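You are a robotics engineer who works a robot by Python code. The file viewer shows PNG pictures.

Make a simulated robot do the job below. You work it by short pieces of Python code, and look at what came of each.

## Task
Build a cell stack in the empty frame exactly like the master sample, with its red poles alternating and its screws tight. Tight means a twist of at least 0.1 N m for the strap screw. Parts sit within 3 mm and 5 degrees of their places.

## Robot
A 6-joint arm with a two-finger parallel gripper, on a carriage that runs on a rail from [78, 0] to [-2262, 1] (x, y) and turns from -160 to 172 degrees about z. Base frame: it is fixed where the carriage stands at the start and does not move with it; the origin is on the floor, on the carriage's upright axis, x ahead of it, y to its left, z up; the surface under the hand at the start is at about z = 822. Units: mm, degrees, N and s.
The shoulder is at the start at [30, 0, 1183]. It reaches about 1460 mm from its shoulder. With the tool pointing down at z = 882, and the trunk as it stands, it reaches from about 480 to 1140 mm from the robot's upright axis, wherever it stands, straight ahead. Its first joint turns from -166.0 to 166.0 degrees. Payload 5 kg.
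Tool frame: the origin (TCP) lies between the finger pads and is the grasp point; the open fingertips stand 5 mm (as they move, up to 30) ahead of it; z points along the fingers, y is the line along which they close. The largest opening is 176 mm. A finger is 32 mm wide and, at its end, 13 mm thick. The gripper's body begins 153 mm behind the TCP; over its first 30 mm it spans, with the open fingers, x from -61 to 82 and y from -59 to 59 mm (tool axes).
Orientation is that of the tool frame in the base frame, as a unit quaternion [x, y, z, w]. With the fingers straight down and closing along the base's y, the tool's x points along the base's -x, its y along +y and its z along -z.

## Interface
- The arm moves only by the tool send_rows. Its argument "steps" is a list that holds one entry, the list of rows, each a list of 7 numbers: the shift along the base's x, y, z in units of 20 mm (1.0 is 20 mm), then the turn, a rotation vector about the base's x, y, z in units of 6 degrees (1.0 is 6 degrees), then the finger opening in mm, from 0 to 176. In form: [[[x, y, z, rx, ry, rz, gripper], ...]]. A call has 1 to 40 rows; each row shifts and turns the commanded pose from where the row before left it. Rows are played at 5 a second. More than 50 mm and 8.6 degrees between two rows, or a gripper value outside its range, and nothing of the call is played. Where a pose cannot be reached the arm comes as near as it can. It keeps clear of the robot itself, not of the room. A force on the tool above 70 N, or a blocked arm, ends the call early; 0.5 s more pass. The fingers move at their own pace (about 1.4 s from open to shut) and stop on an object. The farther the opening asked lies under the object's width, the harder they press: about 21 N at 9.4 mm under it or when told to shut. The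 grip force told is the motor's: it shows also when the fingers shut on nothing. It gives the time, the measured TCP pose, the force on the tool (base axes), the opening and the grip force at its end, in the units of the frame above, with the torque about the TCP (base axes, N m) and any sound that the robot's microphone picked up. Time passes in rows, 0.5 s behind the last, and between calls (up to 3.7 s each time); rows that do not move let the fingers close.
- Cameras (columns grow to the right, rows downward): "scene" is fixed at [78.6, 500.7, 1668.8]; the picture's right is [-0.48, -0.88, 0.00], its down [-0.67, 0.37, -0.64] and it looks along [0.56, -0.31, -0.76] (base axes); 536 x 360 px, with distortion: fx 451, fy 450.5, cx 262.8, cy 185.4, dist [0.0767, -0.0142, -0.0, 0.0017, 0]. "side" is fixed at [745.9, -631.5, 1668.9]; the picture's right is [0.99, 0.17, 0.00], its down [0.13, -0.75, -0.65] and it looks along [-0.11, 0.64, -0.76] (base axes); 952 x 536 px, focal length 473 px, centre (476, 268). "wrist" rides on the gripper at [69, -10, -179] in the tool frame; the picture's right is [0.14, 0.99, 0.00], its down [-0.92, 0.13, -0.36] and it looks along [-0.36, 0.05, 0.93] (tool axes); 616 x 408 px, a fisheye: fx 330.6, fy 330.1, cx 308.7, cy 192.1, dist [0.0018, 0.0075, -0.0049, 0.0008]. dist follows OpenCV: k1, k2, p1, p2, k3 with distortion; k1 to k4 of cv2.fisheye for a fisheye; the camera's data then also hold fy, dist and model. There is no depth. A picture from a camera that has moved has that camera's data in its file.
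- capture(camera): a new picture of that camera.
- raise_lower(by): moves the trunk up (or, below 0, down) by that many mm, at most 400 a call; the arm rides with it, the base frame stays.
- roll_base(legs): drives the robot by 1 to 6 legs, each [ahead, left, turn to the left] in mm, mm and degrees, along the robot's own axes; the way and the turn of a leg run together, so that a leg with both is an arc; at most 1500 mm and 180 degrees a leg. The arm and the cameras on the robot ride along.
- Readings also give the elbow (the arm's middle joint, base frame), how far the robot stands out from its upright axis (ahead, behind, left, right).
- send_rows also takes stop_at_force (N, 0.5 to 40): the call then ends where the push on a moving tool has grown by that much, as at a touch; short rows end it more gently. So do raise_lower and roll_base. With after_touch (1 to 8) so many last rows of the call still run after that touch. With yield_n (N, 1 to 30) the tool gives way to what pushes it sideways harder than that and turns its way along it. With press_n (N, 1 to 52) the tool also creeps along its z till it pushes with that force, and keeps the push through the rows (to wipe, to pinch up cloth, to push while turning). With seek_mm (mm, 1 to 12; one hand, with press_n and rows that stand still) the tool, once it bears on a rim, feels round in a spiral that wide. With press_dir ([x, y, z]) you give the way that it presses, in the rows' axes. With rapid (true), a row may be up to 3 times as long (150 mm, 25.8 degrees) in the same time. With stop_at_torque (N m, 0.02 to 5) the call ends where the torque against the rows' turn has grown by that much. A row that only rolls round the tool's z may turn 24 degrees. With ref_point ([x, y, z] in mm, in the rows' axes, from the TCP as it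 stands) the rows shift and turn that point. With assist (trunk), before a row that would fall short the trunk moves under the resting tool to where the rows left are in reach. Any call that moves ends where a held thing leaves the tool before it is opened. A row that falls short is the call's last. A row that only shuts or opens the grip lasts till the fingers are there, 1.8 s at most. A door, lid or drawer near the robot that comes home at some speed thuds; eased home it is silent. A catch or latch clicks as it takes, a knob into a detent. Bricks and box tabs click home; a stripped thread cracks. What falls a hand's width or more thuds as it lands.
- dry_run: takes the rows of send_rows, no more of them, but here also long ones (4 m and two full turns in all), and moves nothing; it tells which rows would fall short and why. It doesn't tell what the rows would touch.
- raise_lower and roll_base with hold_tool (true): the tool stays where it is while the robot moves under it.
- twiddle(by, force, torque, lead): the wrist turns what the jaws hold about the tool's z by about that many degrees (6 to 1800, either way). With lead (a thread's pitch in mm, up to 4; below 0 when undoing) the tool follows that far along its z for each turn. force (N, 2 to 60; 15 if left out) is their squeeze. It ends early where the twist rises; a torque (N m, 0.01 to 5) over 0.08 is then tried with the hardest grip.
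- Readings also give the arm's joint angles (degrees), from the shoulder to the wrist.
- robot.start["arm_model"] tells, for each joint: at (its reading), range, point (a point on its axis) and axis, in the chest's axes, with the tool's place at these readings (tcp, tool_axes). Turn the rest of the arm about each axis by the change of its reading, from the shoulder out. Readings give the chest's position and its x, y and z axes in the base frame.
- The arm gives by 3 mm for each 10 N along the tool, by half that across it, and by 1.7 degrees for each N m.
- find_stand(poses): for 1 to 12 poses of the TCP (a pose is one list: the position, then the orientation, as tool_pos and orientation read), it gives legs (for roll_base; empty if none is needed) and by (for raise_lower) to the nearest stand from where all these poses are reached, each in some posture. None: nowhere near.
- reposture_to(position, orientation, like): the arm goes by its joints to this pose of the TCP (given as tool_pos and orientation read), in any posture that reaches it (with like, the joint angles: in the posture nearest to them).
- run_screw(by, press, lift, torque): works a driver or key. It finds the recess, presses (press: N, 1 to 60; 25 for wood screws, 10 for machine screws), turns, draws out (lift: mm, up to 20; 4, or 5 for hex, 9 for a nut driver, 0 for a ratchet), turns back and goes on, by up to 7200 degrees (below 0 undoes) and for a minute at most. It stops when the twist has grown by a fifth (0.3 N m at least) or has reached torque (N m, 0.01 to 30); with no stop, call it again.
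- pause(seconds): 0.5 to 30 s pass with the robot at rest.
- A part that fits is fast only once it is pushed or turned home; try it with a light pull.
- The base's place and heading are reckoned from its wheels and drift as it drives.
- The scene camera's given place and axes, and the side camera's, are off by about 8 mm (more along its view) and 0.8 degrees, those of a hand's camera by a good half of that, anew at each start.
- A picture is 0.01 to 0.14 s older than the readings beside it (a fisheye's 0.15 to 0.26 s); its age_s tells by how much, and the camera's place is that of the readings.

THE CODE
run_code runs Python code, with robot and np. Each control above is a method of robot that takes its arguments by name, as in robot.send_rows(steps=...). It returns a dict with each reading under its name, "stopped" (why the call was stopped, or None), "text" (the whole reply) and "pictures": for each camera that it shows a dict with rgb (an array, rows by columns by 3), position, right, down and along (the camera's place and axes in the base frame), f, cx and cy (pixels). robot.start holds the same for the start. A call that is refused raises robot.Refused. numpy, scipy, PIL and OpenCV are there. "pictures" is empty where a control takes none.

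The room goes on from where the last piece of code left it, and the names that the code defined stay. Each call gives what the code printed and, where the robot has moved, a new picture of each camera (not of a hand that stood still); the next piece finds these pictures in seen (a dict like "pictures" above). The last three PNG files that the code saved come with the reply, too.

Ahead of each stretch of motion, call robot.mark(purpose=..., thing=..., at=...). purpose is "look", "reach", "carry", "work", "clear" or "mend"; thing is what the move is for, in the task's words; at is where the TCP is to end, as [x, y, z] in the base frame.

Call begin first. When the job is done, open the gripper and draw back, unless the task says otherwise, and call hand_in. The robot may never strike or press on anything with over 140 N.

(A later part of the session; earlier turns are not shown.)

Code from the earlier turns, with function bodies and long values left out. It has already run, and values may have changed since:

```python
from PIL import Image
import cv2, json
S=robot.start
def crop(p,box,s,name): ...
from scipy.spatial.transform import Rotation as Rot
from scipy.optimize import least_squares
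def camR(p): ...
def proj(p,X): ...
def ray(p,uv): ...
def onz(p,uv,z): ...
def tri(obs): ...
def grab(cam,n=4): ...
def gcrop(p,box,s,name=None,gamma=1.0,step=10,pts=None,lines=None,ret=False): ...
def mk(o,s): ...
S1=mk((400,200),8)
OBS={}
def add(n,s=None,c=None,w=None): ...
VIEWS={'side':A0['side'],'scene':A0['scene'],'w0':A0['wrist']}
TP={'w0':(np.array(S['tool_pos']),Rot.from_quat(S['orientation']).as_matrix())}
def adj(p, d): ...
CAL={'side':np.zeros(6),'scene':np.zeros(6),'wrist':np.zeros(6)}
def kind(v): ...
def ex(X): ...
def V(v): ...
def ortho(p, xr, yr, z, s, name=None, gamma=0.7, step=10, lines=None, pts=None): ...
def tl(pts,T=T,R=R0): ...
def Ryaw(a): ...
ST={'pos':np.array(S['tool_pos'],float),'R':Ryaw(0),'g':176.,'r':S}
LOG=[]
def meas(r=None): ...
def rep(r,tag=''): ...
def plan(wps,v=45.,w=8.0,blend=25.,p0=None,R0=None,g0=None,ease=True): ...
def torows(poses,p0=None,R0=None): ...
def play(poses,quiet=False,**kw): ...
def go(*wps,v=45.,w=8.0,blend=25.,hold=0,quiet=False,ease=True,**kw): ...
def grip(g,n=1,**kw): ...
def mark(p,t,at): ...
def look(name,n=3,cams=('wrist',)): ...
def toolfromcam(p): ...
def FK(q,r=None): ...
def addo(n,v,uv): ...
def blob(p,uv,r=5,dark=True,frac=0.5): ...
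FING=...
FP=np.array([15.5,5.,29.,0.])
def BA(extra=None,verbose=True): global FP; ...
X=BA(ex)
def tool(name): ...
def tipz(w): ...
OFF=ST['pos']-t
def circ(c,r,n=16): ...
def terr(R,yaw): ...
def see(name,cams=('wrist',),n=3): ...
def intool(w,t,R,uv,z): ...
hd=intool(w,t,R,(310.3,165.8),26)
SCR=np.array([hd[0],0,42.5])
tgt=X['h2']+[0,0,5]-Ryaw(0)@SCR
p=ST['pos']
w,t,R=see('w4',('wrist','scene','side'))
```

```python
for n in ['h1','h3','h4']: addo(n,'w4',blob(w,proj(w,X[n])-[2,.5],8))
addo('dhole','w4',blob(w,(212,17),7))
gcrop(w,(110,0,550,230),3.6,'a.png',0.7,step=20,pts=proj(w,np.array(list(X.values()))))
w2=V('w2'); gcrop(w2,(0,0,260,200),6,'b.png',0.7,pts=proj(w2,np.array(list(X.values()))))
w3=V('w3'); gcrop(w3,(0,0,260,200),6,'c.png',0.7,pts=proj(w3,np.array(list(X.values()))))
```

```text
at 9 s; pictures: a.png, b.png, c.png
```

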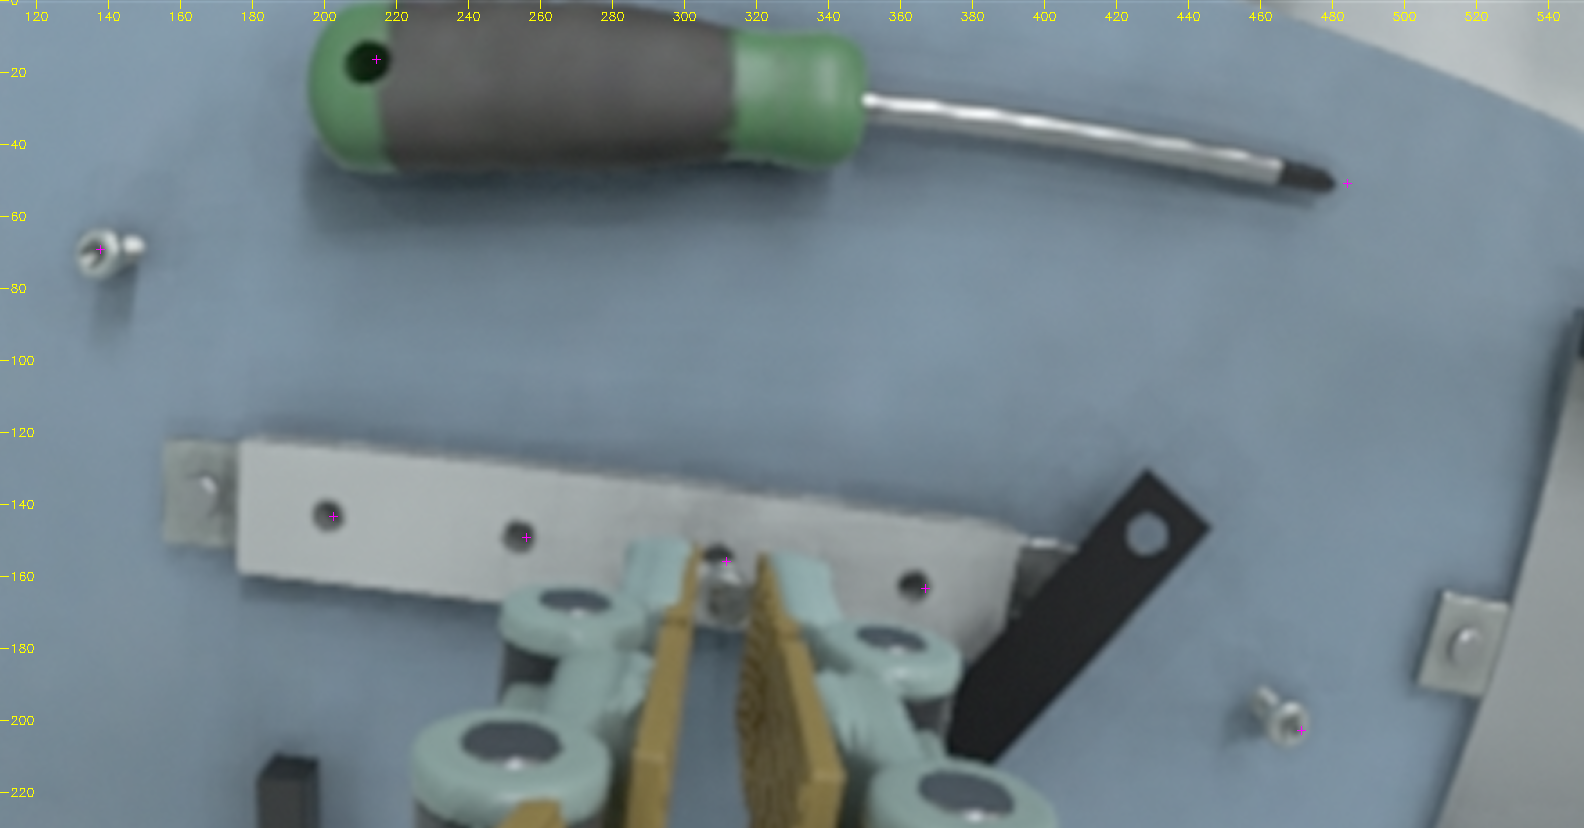

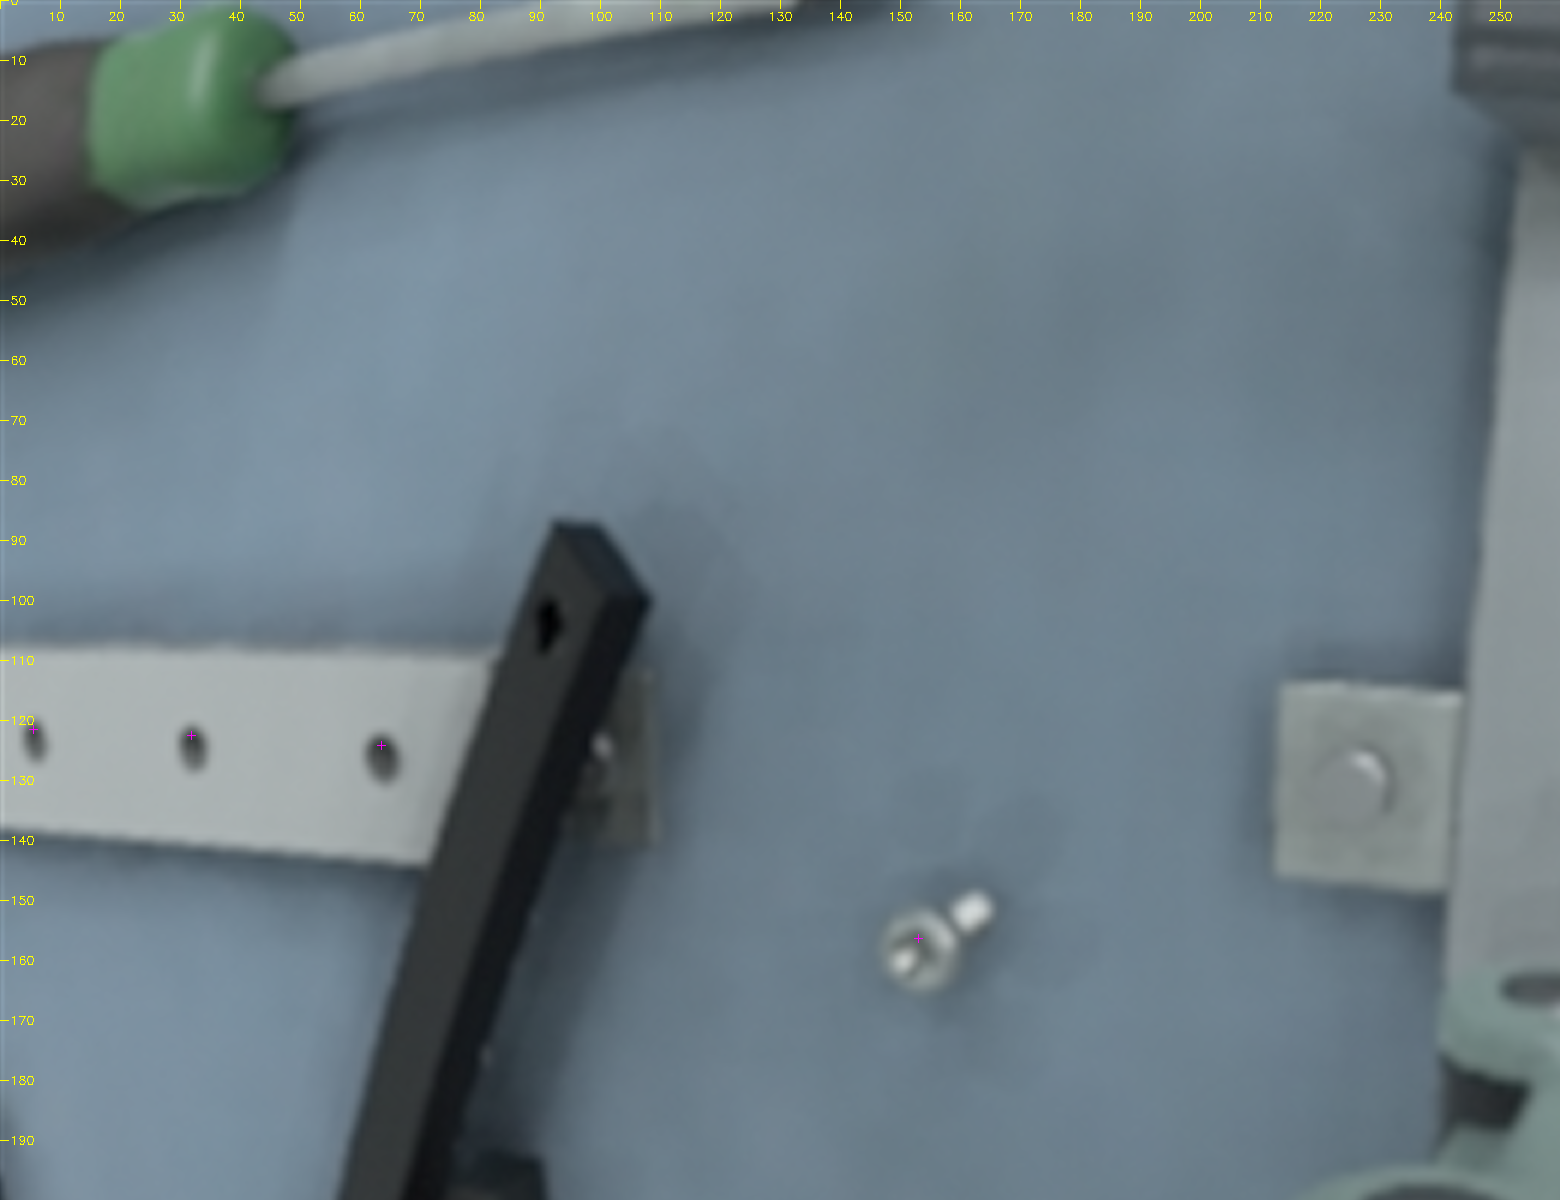

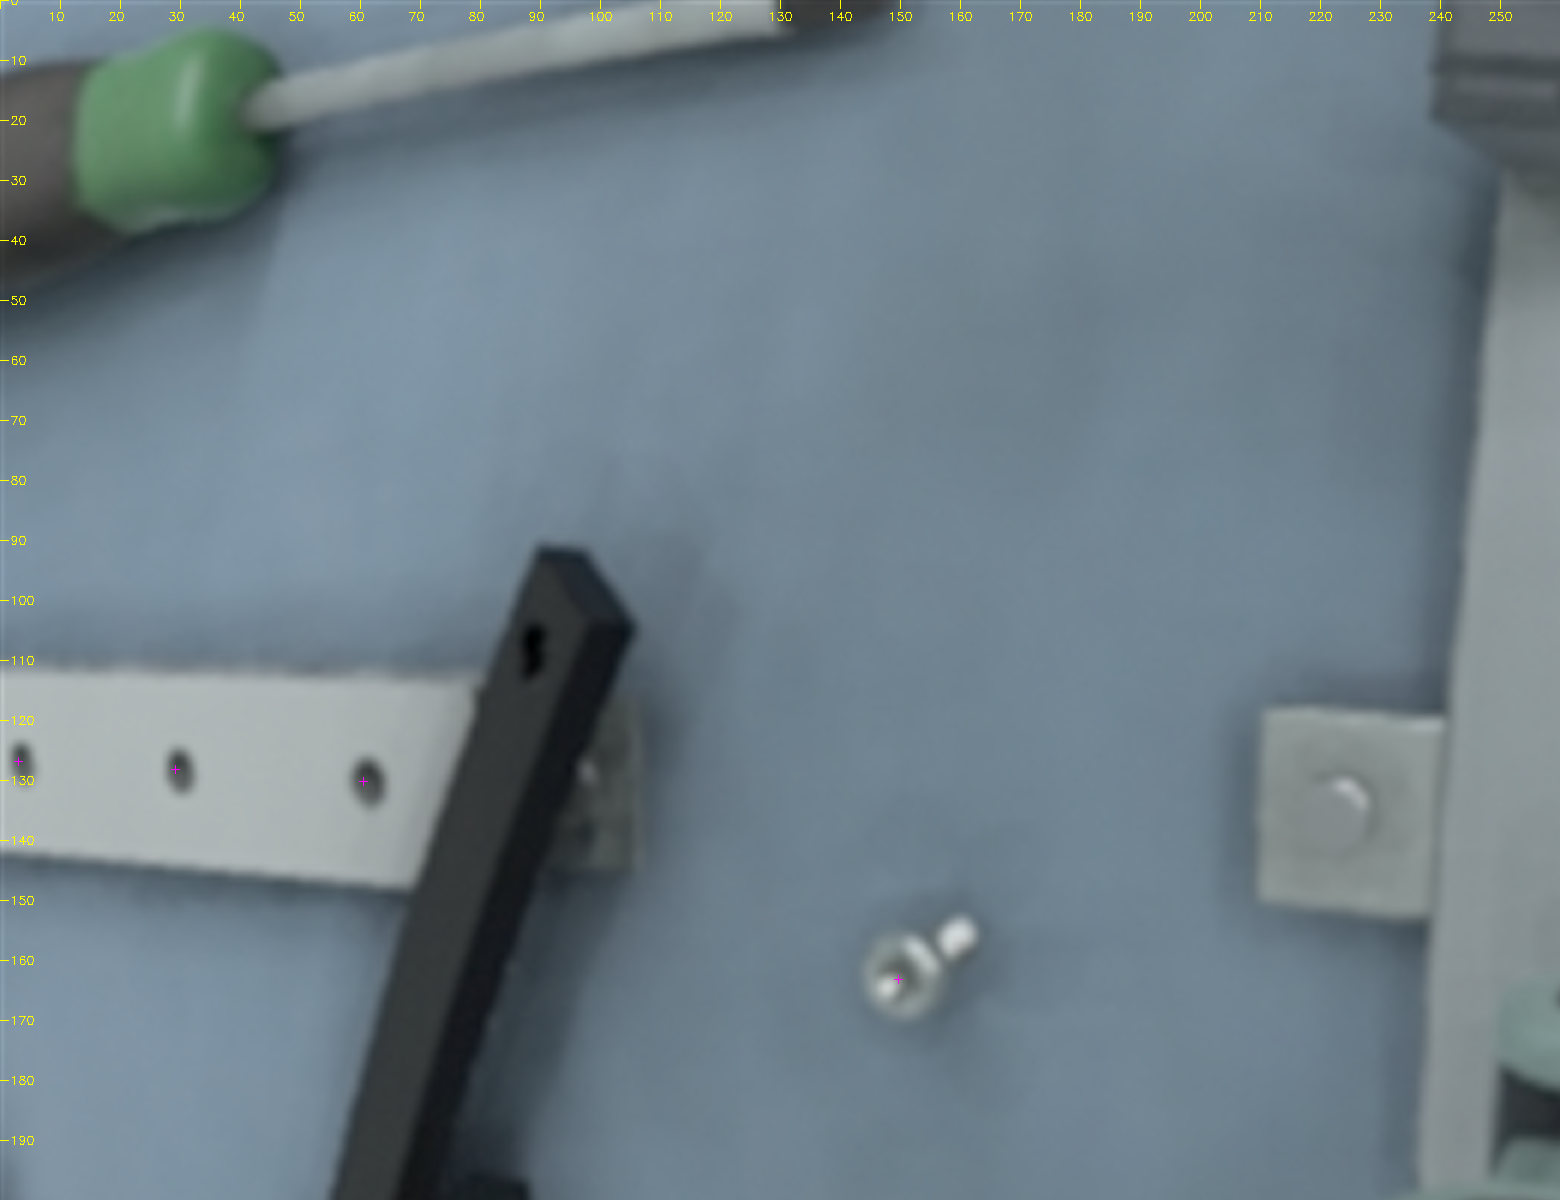

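```python
for v in ['w2','w3']:
    for n in ['h1','h2']: addo(n,v,blob(VIEWS[v],proj(V(v),X[n])+[0.4,1],6))
addo('h3','w2',(35/6,742/6));addo('h3','w3',(21/6,762/6))
addo('s2','w2',(919/6,950/6));addo('s2','w3',(903/6,975/6));addo('s1','w2',(313.2,161.8))
Wq=mk((110,0),3.6)
addo('dhole','w4',Wq(367,62));addo('dtip','w4',Wq(1337,184));addo('s2','w4',Wq(1288,724));addo('s3','w4',Wq(97,253))
# frame tab corners (-y end)
addo('ft1','w2',(1280/6,682/6));addo('ft2','w2',(1273/6,874/6));addo('ft1','w3',(1264/6,708/6));addo('ft2','w3',(1257/6,902/6));addo('ft1','w4',Wq(1444,591));addo('ft2','w4',Wq(1416,683))
addo('ft1','w1',(237.9,114.2));addo('ft2','w1',(235.6,139.0));addo('ft1','side',S1(338,1047));addo('ft2','side',S1(430,1056))
CMD={'w0':np.array(S['tool_pos'],float),'w1':np.array([601.4,-14.2,950]),'w2':np.array([612.58,-12.76,868.14]),'w3':np.array([610.08,-11.56,866.64]),'w4':ST['pos'].copy()}
DV={}
def adjw(p,d):  # world shift, world rotvec deg (about the camera)
    q=dict(p); q['position']=p['position']+d[:3]; R2=camR(p)@Rot.from_rotvec(np.radians(d[3:])).as_matrix().T
    q['right'],q['down'],q['along']=R2; return q
def V(v): return adj(adjw(VIEWS[v],DV.get(v,np.zeros(6))),CAL[kind(v)])
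def tool(v): return toolfromcam(adjw(VIEWS[v],DV.get(v,np.zeros(6))))
def BA(extra=None,verbose=True):
    global FP
    names=[n for n in OBS if len(OBS[n])>1]; X0=np.array([tri([(V(v),uv) for v,uv in OBS[n]])[0] for n in names])
    used=[v for v in VIEWS if any(vv==v for n in names for vv,_ in OBS[n])]; wv=[v for v in used if kind(v)=='wrist']
    idx={v:([i for i,n in enumerate(names) for vv,uv in OBS[n] if vv==v],np.array([uv for n in names for vv,uv in OBS[n] if vv==v])) for v in used}
    k0=22+6*len(wv)
    def res(x):
        cal={k:x[6*i:6*i+6] for i,k in enumerate(CAL)}; fp=x[18:22]; dv={v:x[22+6*i:28+6*i] for i,v in enumerate(wv)}
        XX=x[k0:].reshape(-1,3); r=[]
        for v in used:
            p=adjw(VIEWS[v],dv[v]) if v in dv else VIEWS[v]
            r.append(((proj(adj(p,cal[kind(v)]),XX[idx[v][0]])-idx[v][1])/0.3).ravel())
        for k in cal:
            sg=np.array([4.5,4.5,7,.5,.5,.5])*(0.55 if k=='wrist' else 1); r.append(cal[k]/sg)
        for v in wv: r.append(dv[v]/np.array([.8,.8,.8,.08,.08,.08]))
        for v,wd,(sx,sy),uv in FING:
            t,R=toolfromcam(VIEWS[v]); z=fp[1] if wd>100 else fp[2]
            r.append((proj(adj(VIEWS[v],cal['wrist']),t+R@[sx*fp[0],sy*(wd+fp[3])/2,z])-uv)/.5)
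        r.append([(fp[1]-5)/.7,fp[3]/.5])
        if extra: r.append(np.array(extra(dict(zip(names,XX)))))
        return np.concatenate(r)
    s=least_squares(res,np.concatenate([CAL[k] for k in CAL]+[FP]+[DV.get(v,np.zeros(6)) for v in wv]+[X0.ravel()]),loss='soft_l1',f_scale=2)
    for i,k in enumerate(CAL): CAL[k]=s.x[6*i:6*i+6]
    for i,v in enumerate(wv): DV[v]=s.x[22+6*i:28+6*i]
    FP=s.x[18:22]; X=dict(zip(names,s.x[k0:].reshape(-1,3)))
    for k in CAL: print(k,CAL[k].round(2))
    print('FP',FP.round(2))
    for v in wv: print(v,'dv',DV[v].round(2),'tool-cmd',(tool(v)[0]-CMD[v]).round(2) if v in CMD else '','tool-reading',(tool(v)[0]-TP[v][0]).round(2))
    if verbose:
        for n in names:
            if verbose is True or n in verbose: print(n,X[n].round(1),[ (v,tuple((proj(V(v),X[n])-uv).round(1).tolist())) for v,uv in OBS[n]])
    return X
X=BA(ex,['h1','h2','h3','h4','s1','s2','s3','s4','ft1','ft2','dtip','dhole','P1n','P2n','P1f'])
w=V('w4');t,R=tool('w4'); hd=intool(w,t,R,(310.3,165.8),26); print(hd,'tip',t+R@[hd[0],hd[1],42.5], X['h2'])
```

```text
side [-0.26 -0.6   0.46 -0.69 -0.2  -0.23]
scene [ 1.85 -3.89 -6.36  0.55  0.37  0.04]
wrist [ 0.95  0.27  0.38  0.25  0.36 -0.61]
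FP [16.32  4.88 29.27  0.1 ]
w0 dv [ 0.85  0.09  0.16 -0.07 -0.02  0.05] tool-cmd [ 0.91 -0.06 -1.02] tool-reading [ 0.91 -0.06 -1.02]
w1 dv [ 0.4  -0.16 -0.27 -0.01 -0.03  0.  ] tool-cmd [-1.3  -0.23 -1.39] tool-reading [ 0.8  -0.73  2.01]
w2 dv [-1.33 -0.01 -0.43  0.    0.04  0.01] tool-cmd [ 0.53 -0.91 -0.39] tool-reading [-0.19 -0.07  1.45]
w3 dv [ 0.06 -0.38  0.05  0.   -0.    0.02] tool-cmd [ 0.14 -0.75 -0.12] tool-reading [0.22 0.19 1.42]
w4 dv [-0.18  0.53  0.68  0.03 -0.02 -0.05] tool-cmd [0.86 0.17 0.19] tool-reading [0.19 1.23 1.66]
h1 [ 598.  -214.8  830.9] [('w1', (-0.0, -0.1)), ('w0', (-0.1, -0.1)), ('side', (-0.0, 0.1)), ('scene', (0.0, 0.0)), ('w4', (0.1, -0.0)), ('w2', (-0.0, 0.1)), ('w3', (-0.1, 0.1))]
h2 [ 598.  -254.8  831. ] [('w1', (-0.0, 0.0)), ('w0', (0.0, -0.1)), ('side', (-0.0, 0.0)), ('scene', (-0.0, -0.0)), ('w2', (0.0, 0.1)), ('w3', (-0.0, -0.1))]
h3 [ 598.1 -294.7  831.1] [('w1', (-0.0, -0.0)), ('w0', (0.0, 0.1)), ('side', (0.1, -0.0)), ('scene', (-0.0, -0.0)), ('w4', (-0.1, 0.0)), ('w2', (-0.0, -0.1)), ('w3', (0.2, 0.0))]
h4 [ 598.  -334.7  831. ] [('w1', (0.0, -0.1)), ('w0', (0.0, -0.1)), ('side', (-0.0, -0.0)), ('scene', (-0.0, -0.1)), ('w4', (-0.0, 0.1))]
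dhole [ 509.4 -327.5  851.3] [('side', (0.0, 0.2)), ('scene', (-0.2, 0.0)), ('w0', (-0.2, 0.2)), ('w1', (-0.1, -0.4)), ('w4', (0.1, 0.1))]
dtip [ 498.7 -138.2  826.5] [('side', (0.2, -0.4)), ('scene', (-0.2, 0.1)), ('w0', (-0.4, -0.0)), ('w1', (0.1, 0.2)), ('w4', (-0.1, -0.2))]
P1n [826.6   7.1 912.7] [('side', (0.0, -0.0)), ('scene', (0.2, 0.2)), ('w0', (0.0, 0.1))]
P1f [878.3   7.  912.7] [('side', (-0.0, -0.1)), ('scene', (0.0, -0.2))]
P2n [826.6  82.2 912.8] [('side', (0.2, 0.0)), ('scene', (-0.0, 0.1)), ('w0', (-0.0, -0.1))]
s2 [ 615.1 -125.6  836.8] [('side', (0.0, -0.1)), ('scene', (0.1, -0.1)), ('w0', (-0.1, -0.2)), ('w1', (-0.1, -0.3)), ('w2', (-0.0, 0.0)), ('w3', (0.0, 0.3)), ('w4', (0.1, -0.0))]
s3 [ 546.  -386.5  837. ] [('side', (0.0, 0.1)), ('scene', (0.1, 0.2)), ('w0', (0.3, 0.2)), ('w1', (0.1, 0.4)), ('w4', (-0.0, -0.3))]
s4 [ 737.7 -385.1  837. ] [('side', (-0.2, 0.0)), ('scene', (0.1, 0.0)), ('w0', (0.1, 0.1)), ('w1', (0.1, 0.1))]
s1 [603.4 -12.7 839.8] [('side', (-0.1, -0.1)), ('scene', (-0.2, -0.3)), ('w0', (0.3, 0.0)), ('w1', (-0.1, -0.0)), ('w2', (-0.1, -0.1))]
ft1 [581.6 -85.  824.2] [('w2', (0.2, -0.3)), ('w3', (0.0, -0.2)), ('w4', (-0.1, 0.2)), ('w1', (-0.3, 0.5)), ('side', (0.3, -0.2))]
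ft2 [605.1 -84.8 823.8] [('w2', (-0.1, 0.1)), ('w3', (-0.1, -0.1)), ('w4', (-0.0, 0.2)), ('w1', (0.4, -0.1)), ('side', (-0.3, 0.2))]
[ 7.30262305 -0.41017007 26.        ] tip [ 598.48944045 -254.09557454  838.36019805] [ 597.97977309 -254.84293843  830.96863311]
at 9 s; pictures: none, as the robot has not moved
```

```python
p=ST['pos']+[-0.5,-0.75,0]
r=go((p+[0,0,-3],),(p+[0,0,-17],),v=3,blend=1,ease=False,hold=2,stop_at_force=4)
print(r['text'])
w,t,R=see('w5')
gcrop(w,(220,110,410,230),8,'a.png',0.7)
```

```text
t 10.4 pos [ 604.9 -256.   864.5] err [ 0.5 -1.5  0.8] rerr [0.   0.   0.23] F [0.0, -0.9, 1.0] T [0.0, -0.02, 0.02] w 10.4 gf 20.2 stop stopped in row 7: the force on the tool changed by as much as was asked; the commanded pose now lies on the row's line, as far along as the tool got {}
STOPPED: stopped in row 7: the force on the tool changed by as much as was asked; the commanded pose now lies on the row's line, as far along as the tool got
clock: 10.4
tool_pos: [604.9, -256.0, 864.5]
orientation: [-0.002, 1.0, 0.0, 0.0]
force: [0.0, -0.9, 1.0]
torque: [0.0, -0.02, 0.02]
width: 10.4
gripper_force: 20.2
joint angles: [24.0, 41.5, 0.0, 123.6, -0.2, 14.9, -24.1]
elbow: [455.5, -188.0, 1641.2]
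joints allow a turn about the tool's z of: [190.0, -150.0]
trunk travel left (down, up): [-150.0, 200.0]
robot x, y, heading: [-1.3, 0.7, -0.1]
stands out: [671.0, 2492.0, 346.0, 318.0]
chest position: [0.3, -0.8, 1183.8]
chest axes: [[1.0, 0.0, 0.0], [0.0, 1.0, 0.0], [0.0, 0.0, 1.0]]
stopped in row 7: the force on the tool changed by as much as was asked; the commanded pose now lies on the row's line, as far along as the tool got
w5 tool [ 604.1  -255.42  864.91] cmd [ 604.9 -256.   864.5] d [-0.8   0.58  0.41] rerr [-0.12  0.05 -0.01]
at 10 s; pictures: scene, wrist, side, a.png
```

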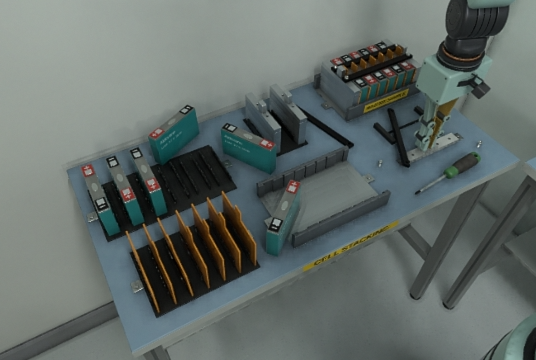

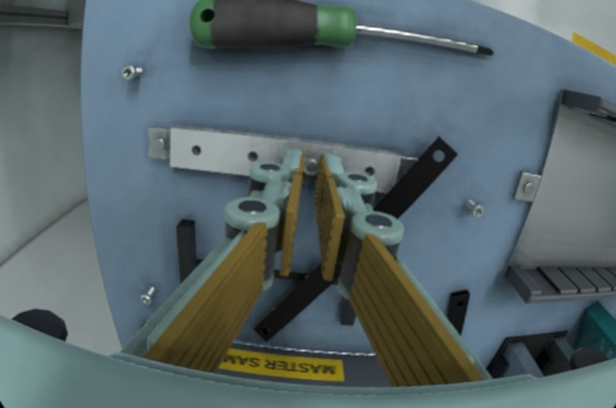

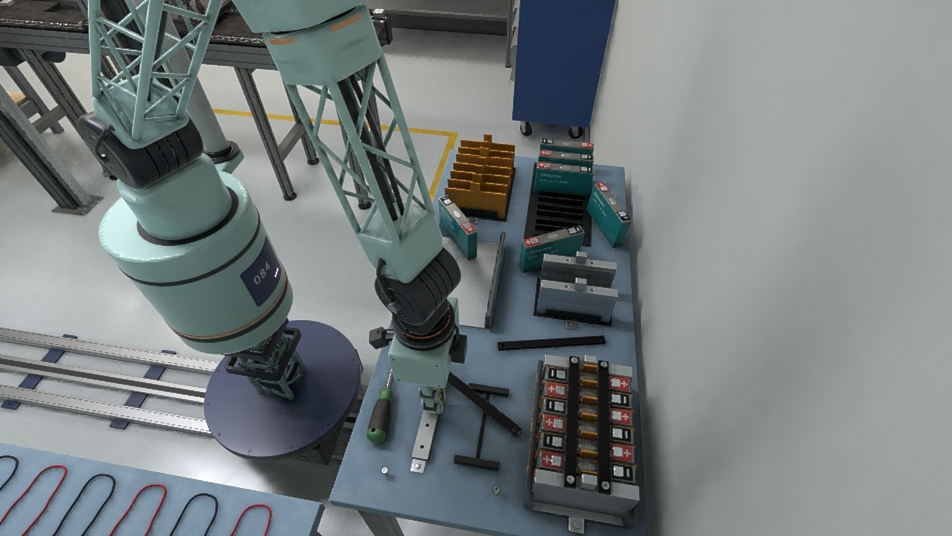

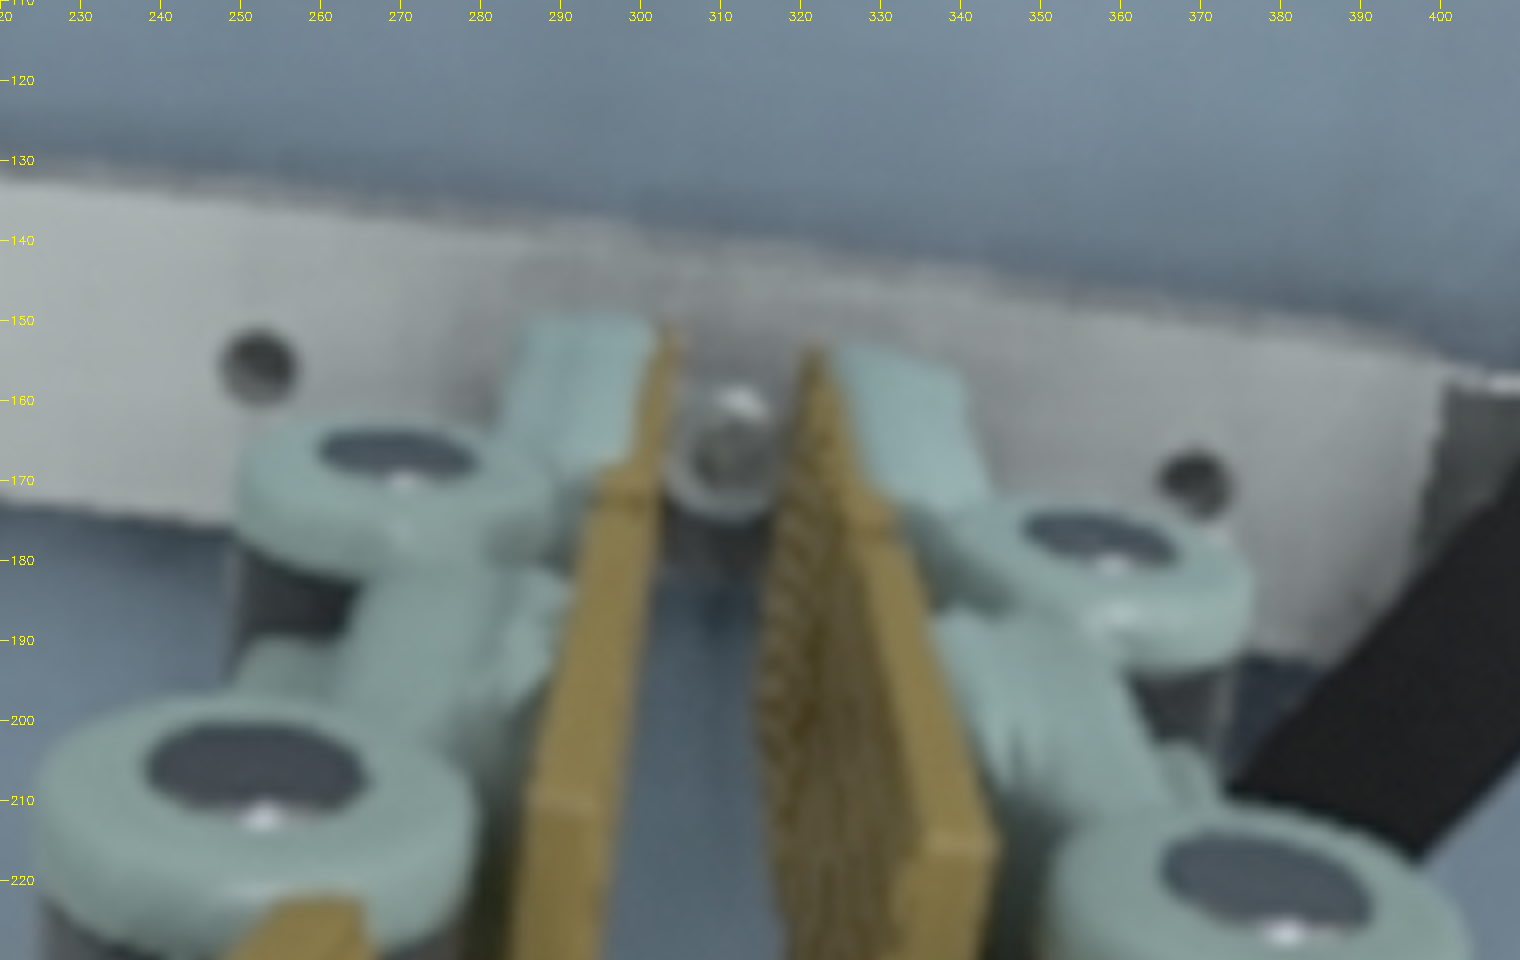

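```python
def play(poses,quiet=False,**kw):
    for i in range(0,len(poses),40):
        ch=poses[i:i+40]; p_start,R_start=ST['pos'],ST['R']
        r=robot.send_rows(steps=[torows(ch)],**kw); ST['r']=r; LOG.append(r['text'])
        ST['pos'],ST['R'],ST['g']=np.array(ch[-1][0]),ch[-1][1],ch[-1][2]
        if r['stopped']:
            import re
            m=re.search(r'row (\d+)',r['stopped']); k=min(int(m.group(1)),len(ch))-1 if m else len(ch)-1
            pm,Rm=meas(r); pm=pm+[0,0,1.0]
            pts=[p_start]+[c[0] for c in ch]; best=None
            for j in range(max(0,k-4),k+1):
                a,b=pts[j],pts[j+1]; d=b-a
                if d@d<1e-9: continue
                q=a+d*np.clip((pm-a)@d/(d@d),0,1); e=np.linalg.norm(q-pm)
                if best is None or e<best[0]: best=(e,q,j)
            if best: ST['pos'],ST['R'],ST['g']=best[1],ch[best[2]][1],ch[best[2]][2]
            if not quiet: rep(r)
            break
        if not quiet: rep(r)
    return r
ST['pos']=np.array([604.43,-254.49,865.3]); ST['R']=Ryaw(0)
ims=[]
for v in ['w3','w1','w0']:
    ims.append(np.vstack([ortho(V(v),(500,525),(-75,200),866,5.6),ortho(V(v),(650,688),(-75,200),866,5.6)]))
Image.fromarray(np.vstack(ims)).save('a.png')
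ortho(V('side'),(760,940),(-30,120),912.7,6,'b.png');
ortho(V('w0'),(760,940),(-30,120),912.7,6,'c.png');
```

```text
at 10 s; pictures: a.png, b.png, c.png
```

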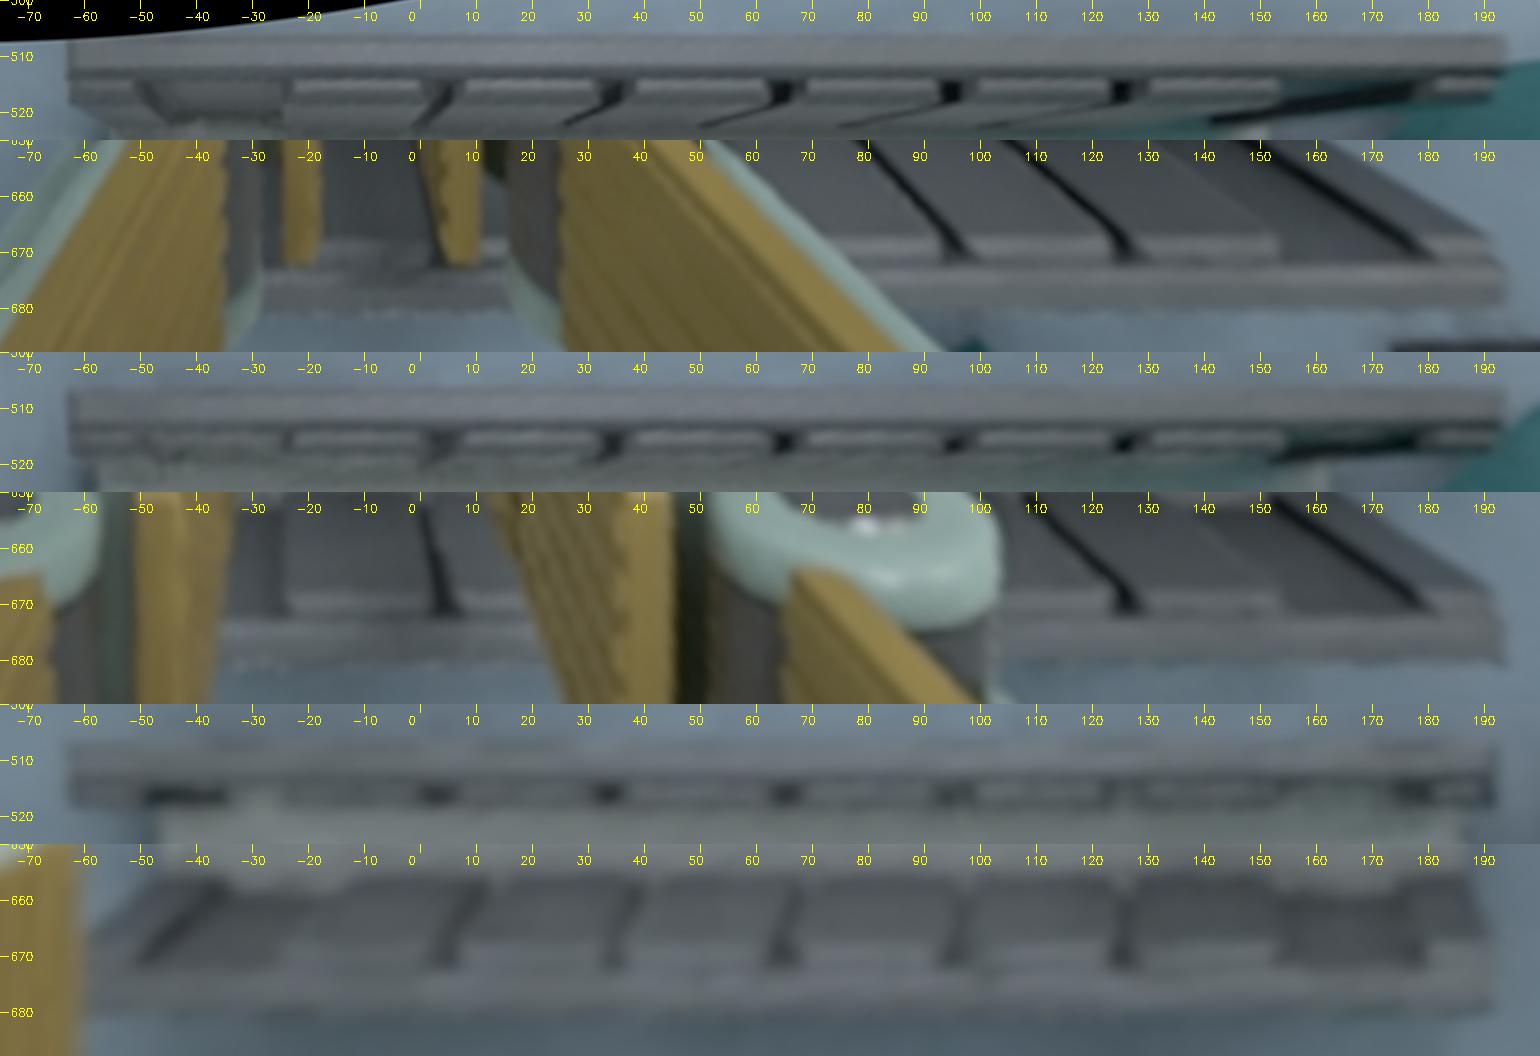

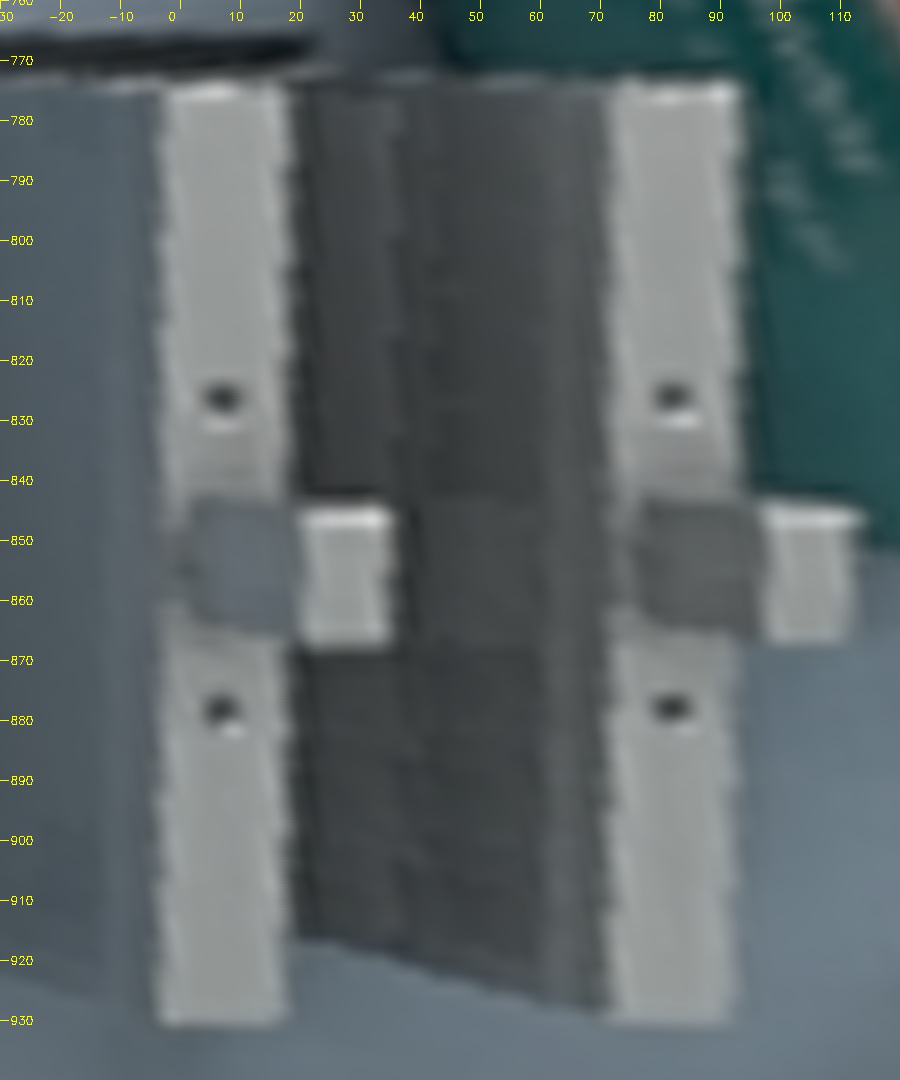

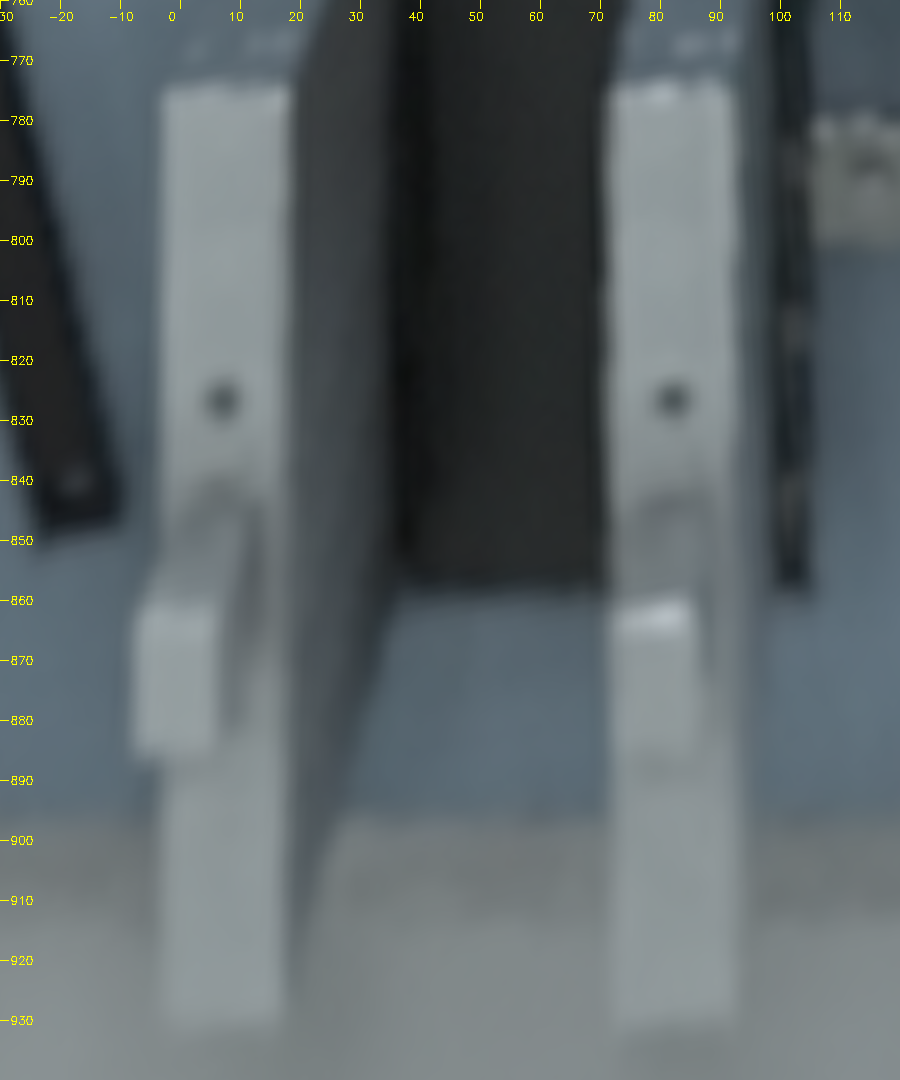

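```python
FC=np.array([593.4,65.3]); PITCH=30.5
mark('clear','screw in the holder',ST['pos']+[0,0,40])
grip(20,1)
mark('reach','end plate',[852.4,7.1,946])
p=ST['pos']
go((p+[0,0,60],None,30),([700,-150,990],),([852.4,7.1,990],),([852.4,7.1,946],None,None,20),v=48,blend=35,hold=3)
w,t,R=see('w6',('wrist','side','scene')); CMD['w6']=ST['pos'].copy()
def box(c,sx,sy,z0,z1,yaw=0):
    c=np.array([c[0],c[1],0.]); Q=Rot.from_euler('z',yaw,degrees=True).as_matrix()
    k=np.array([[-1,-1],[1,-1],[1,1],[-1,1],[-1,-1]])*[sx/2,sy/2]
    lo=np.c_[k,np.full(5,z0)]@Q.T+c; hi=np.c_[k,np.full(5,z1)]@Q.T+c
    return [hi,lo]+[np.array([lo[i],hi[i]]) for i in range(4)]
gcrop(w,(230,10,400,320),4.5,'a.png',0.7,lines=box((852.4,7.1),156,20,822,912.7)[:1]+box((852.4,7.1),24,14,912.7,936.5)[:1],pts=proj(w,[X['P1n'],X['P1f'],X['P2n']]))
```

```text
t 11.2 pos [ 604.8 -256.   864.5] err [ 0.4 -1.5 -0.8] rerr [0.   0.   0.23] F [-0.3, -0.5, 0.3] T [-0.02, 0.02, 0.01] w 19.5 gf 0.1 stop None {}
 t 14.5 pos [851.5   6.7 945.5] err [-0.9 -0.4 -0.5] rerr [0.   0.   0.23] F [-0.3, -0.1, 0.0] T [0.02, 0.0, -0.03] w 29.7 gf 0.0 stop None {}
w6 tool [852.75   4.86 945.87] cmd [852.4   7.1 946. ] d [ 0.35 -2.24 -0.13] rerr [-0.18 -0.    0.34]
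at 15 s; pictures: scene, wrist, side, a.png
```

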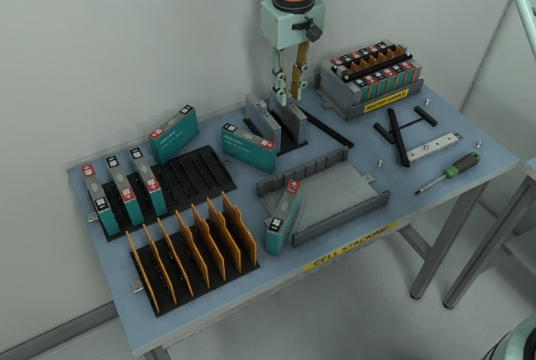

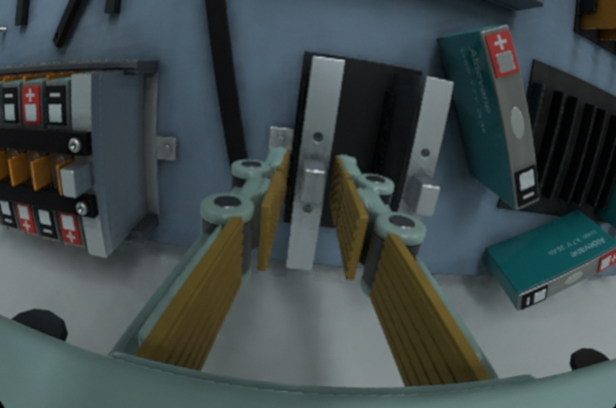

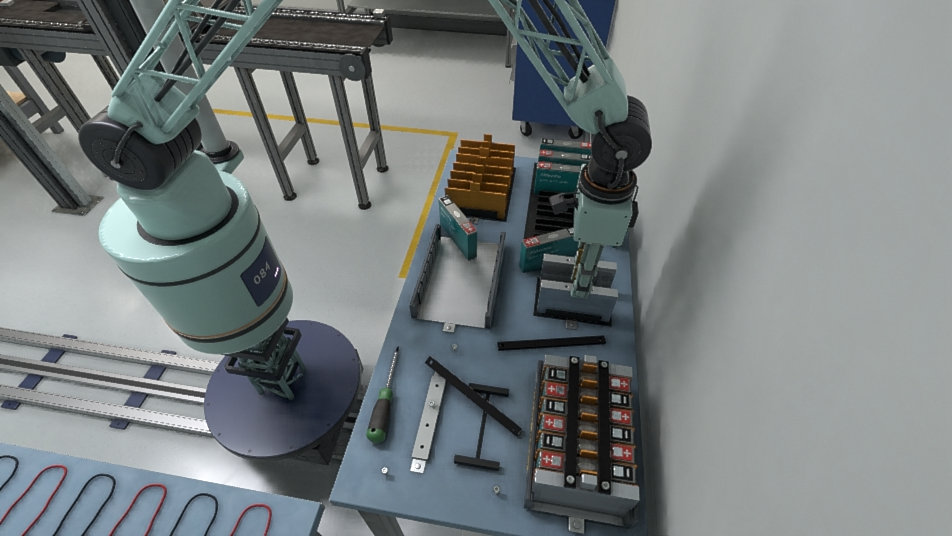

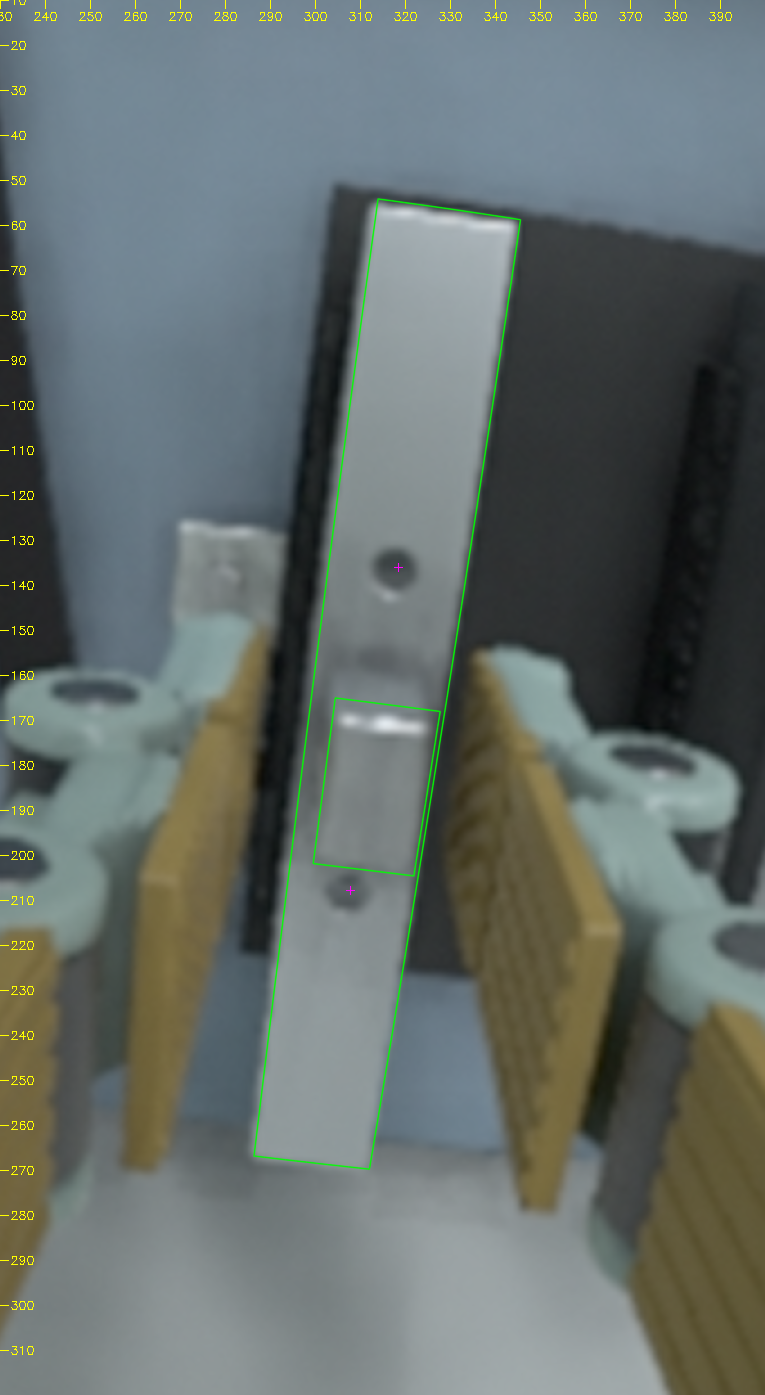

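```python
def samp(img,uv): return cv2.remap(img,uv[...,0].astype(np.float32),uv[...,1].astype(np.float32),cv2.INTER_CUBIC,borderMode=cv2.BORDER_REPLICATE)
def fitedges(fn,x0,sig,searches=(4,2.5,2),ds=2.0,minG=4,chan=None):
    """fn(x)-> list of (cam,A,B,pol[,chan]); pol: +1 brighter on the left of A->B as seen in the picture, -1 darker, 0 any"""
    x0=np.array(x0,float); x=x0.copy(); sig=np.array(sig,float)
    for sr in searches:
        data=[]
        for i,e in enumerate(fn(x)):
            p,A,B,pol=e[:4]; ch=e[4] if len(e)>4 else chan
            A=np.array(A,float);B=np.array(B,float); img=p.get('fl',p['rgb']).astype(np.float32)
            img=img.mean(2) if ch is None else (img@np.array(ch,np.float32))
            n=max(2,int(np.linalg.norm(np.diff(proj(p,np.array([A,B])),axis=0))/ds)); s=(np.arange(n)+.5)/n
            q=proj(p,A+s[:,None]*(B-A)); tg=proj(p,A+(s[:,None]+.01)*(B-A))-q; tg/=np.linalg.norm(tg,axis=1)[:,None]; nr=np.stack([tg[:,1],-tg[:,0]],-1)
            o=np.arange(-sr-1,sr+1.01,.25); pr=sum(samp(img,q[:,None]+o[None,:,None]*nr[:,None]+k*tg[:,None]) for k in (-.7,0,.7))/3
            g=pr[:,6:]-pr[:,:-6]; oo=o[3:-3]; g=np.abs(g) if pol==0 else g*pol
            k=g.argmax(1); ok=(k>0)&(k<len(oo)-1)&(g.max(1)>minG)&(q[:,0]>2)&(q[:,1]>2)&(q[:,0]<img.shape[1]-3)&(q[:,1]<img.shape[0]-3)
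            k=np.clip(k,1,len(oo)-2); ii=np.arange(n); a,b,c=g[ii,k-1],g[ii,k],g[ii,k+1]; off=oo[k]+.25*np.clip(.5*(a-c)/np.minimum(a-2*b+c,-1e-6),-1,1)
            data.append((s[ok],(q+off[:,None]*nr)[ok],nr[ok]))
        def res(x,split=False):
            r=[]
            for e,(s,m,nr) in zip(fn(x),data):
                A=np.array(e[1],float);B=np.array(e[2],float)
                r.append(((proj(e[0],A+s[:,None]*(B-A))-m)*nr).sum(1) if len(s) else np.zeros(0))
            if split: return r
            return np.concatenate([np.concatenate(r)/.5,(x-x0)/sig])
        x=least_squares(res,x,loss='cauchy',f_scale=1.0).x
    rs=res(x,True)
    return x,[(len(r),round(float(np.median(r)),2) if len(r) else None) for r in rs]
def rect(cam,c,R,sx,sy,z,pol=0,fr=(0.05,.95)):
    k=[np.array(v,float) for v in ([-sx/2,-sy/2,z],[sx/2,-sy/2,z],[sx/2,sy/2,z],[-sx/2,sy/2,z])]; k=[c+R@v for v in k]
    return [(cam,k[i]+(k[(i+1)%4]-k[i])*fr[0],k[i]+(k[(i+1)%4]-k[i])*fr[1],pol) for i in range(4)]
def Rz(a): return Rot.from_euler('z',a,degrees=True).as_matrix()
def fitEP(w,c0,z=912.7):
    return fitedges(lambda x:rect(w,np.array([x[0],x[1],x[2]]),Rz(x[3]),156,x[4],0,1),[c0[0],c0[1],z,0,20],[3,3,3,1,1])
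x,info=fitEP(w,(852.4,7.1)); print(x.round(2),info,'in tool',R.T@(x[:3]-t))
dy=x[1]-t[1]; dx=x[0]-t[0]
Rn=Ryaw(-0.25)
p=ST['pos']+[dx,dy,0]
play([(p,Rn,30),(p,Rn,30),(p,Rn,0),(p,Rn,0)])
mark('carry','end plate',[FC[0],FC[1]-103.4,946])
go((p+[0,0,40],None,None,15),([p[0]-30,p[1]-5,1015],),([FC[0],FC[1]-103.4,1015],),([FC[0],FC[1]-103.4,1000],None,None,12),v=35,hold=3)
w,t,R=see('w7',('wrist','side','scene')); CMD['w7']=ST['pos'].copy()
gcrop(w,(200,10,520,320),4.5,'a.png',0.7)
```

```text
[853.     6.44 912.53   0.03  20.56] [(96, -0.0), (11, 0.02), (92, 0.03), (14, 0.0)] in tool [-0.26456169  1.68326357 33.33409647]
 t 15.8 pos [853.    7.4 946. ] err [ 0.3 -1.3  0. ] rerr [0.   0.   0.48] F [-0.3, 0.7, 0.3] T [0.03, -0.04, 0.01] w 14.0 gf 20.3 stop None {}
 t 19.1 pos [592.4 -38.9 999. ] err [-1.  -0.8 -1. ] rerr [0.   0.   0.48] F [-0.1, 1.1, -6.8] T [0.04, -0.01, -0.04] w 14.0 gf 20.8 stop None {}
w7 tool [593.88 -40.11 999.77] cmd [ 593.4  -38.1 1000. ] d [ 0.48 -2.01 -0.23] rerr [-0.15  0.09  0.47]
at 19 s; pictures: scene, wrist, side, a.png
```

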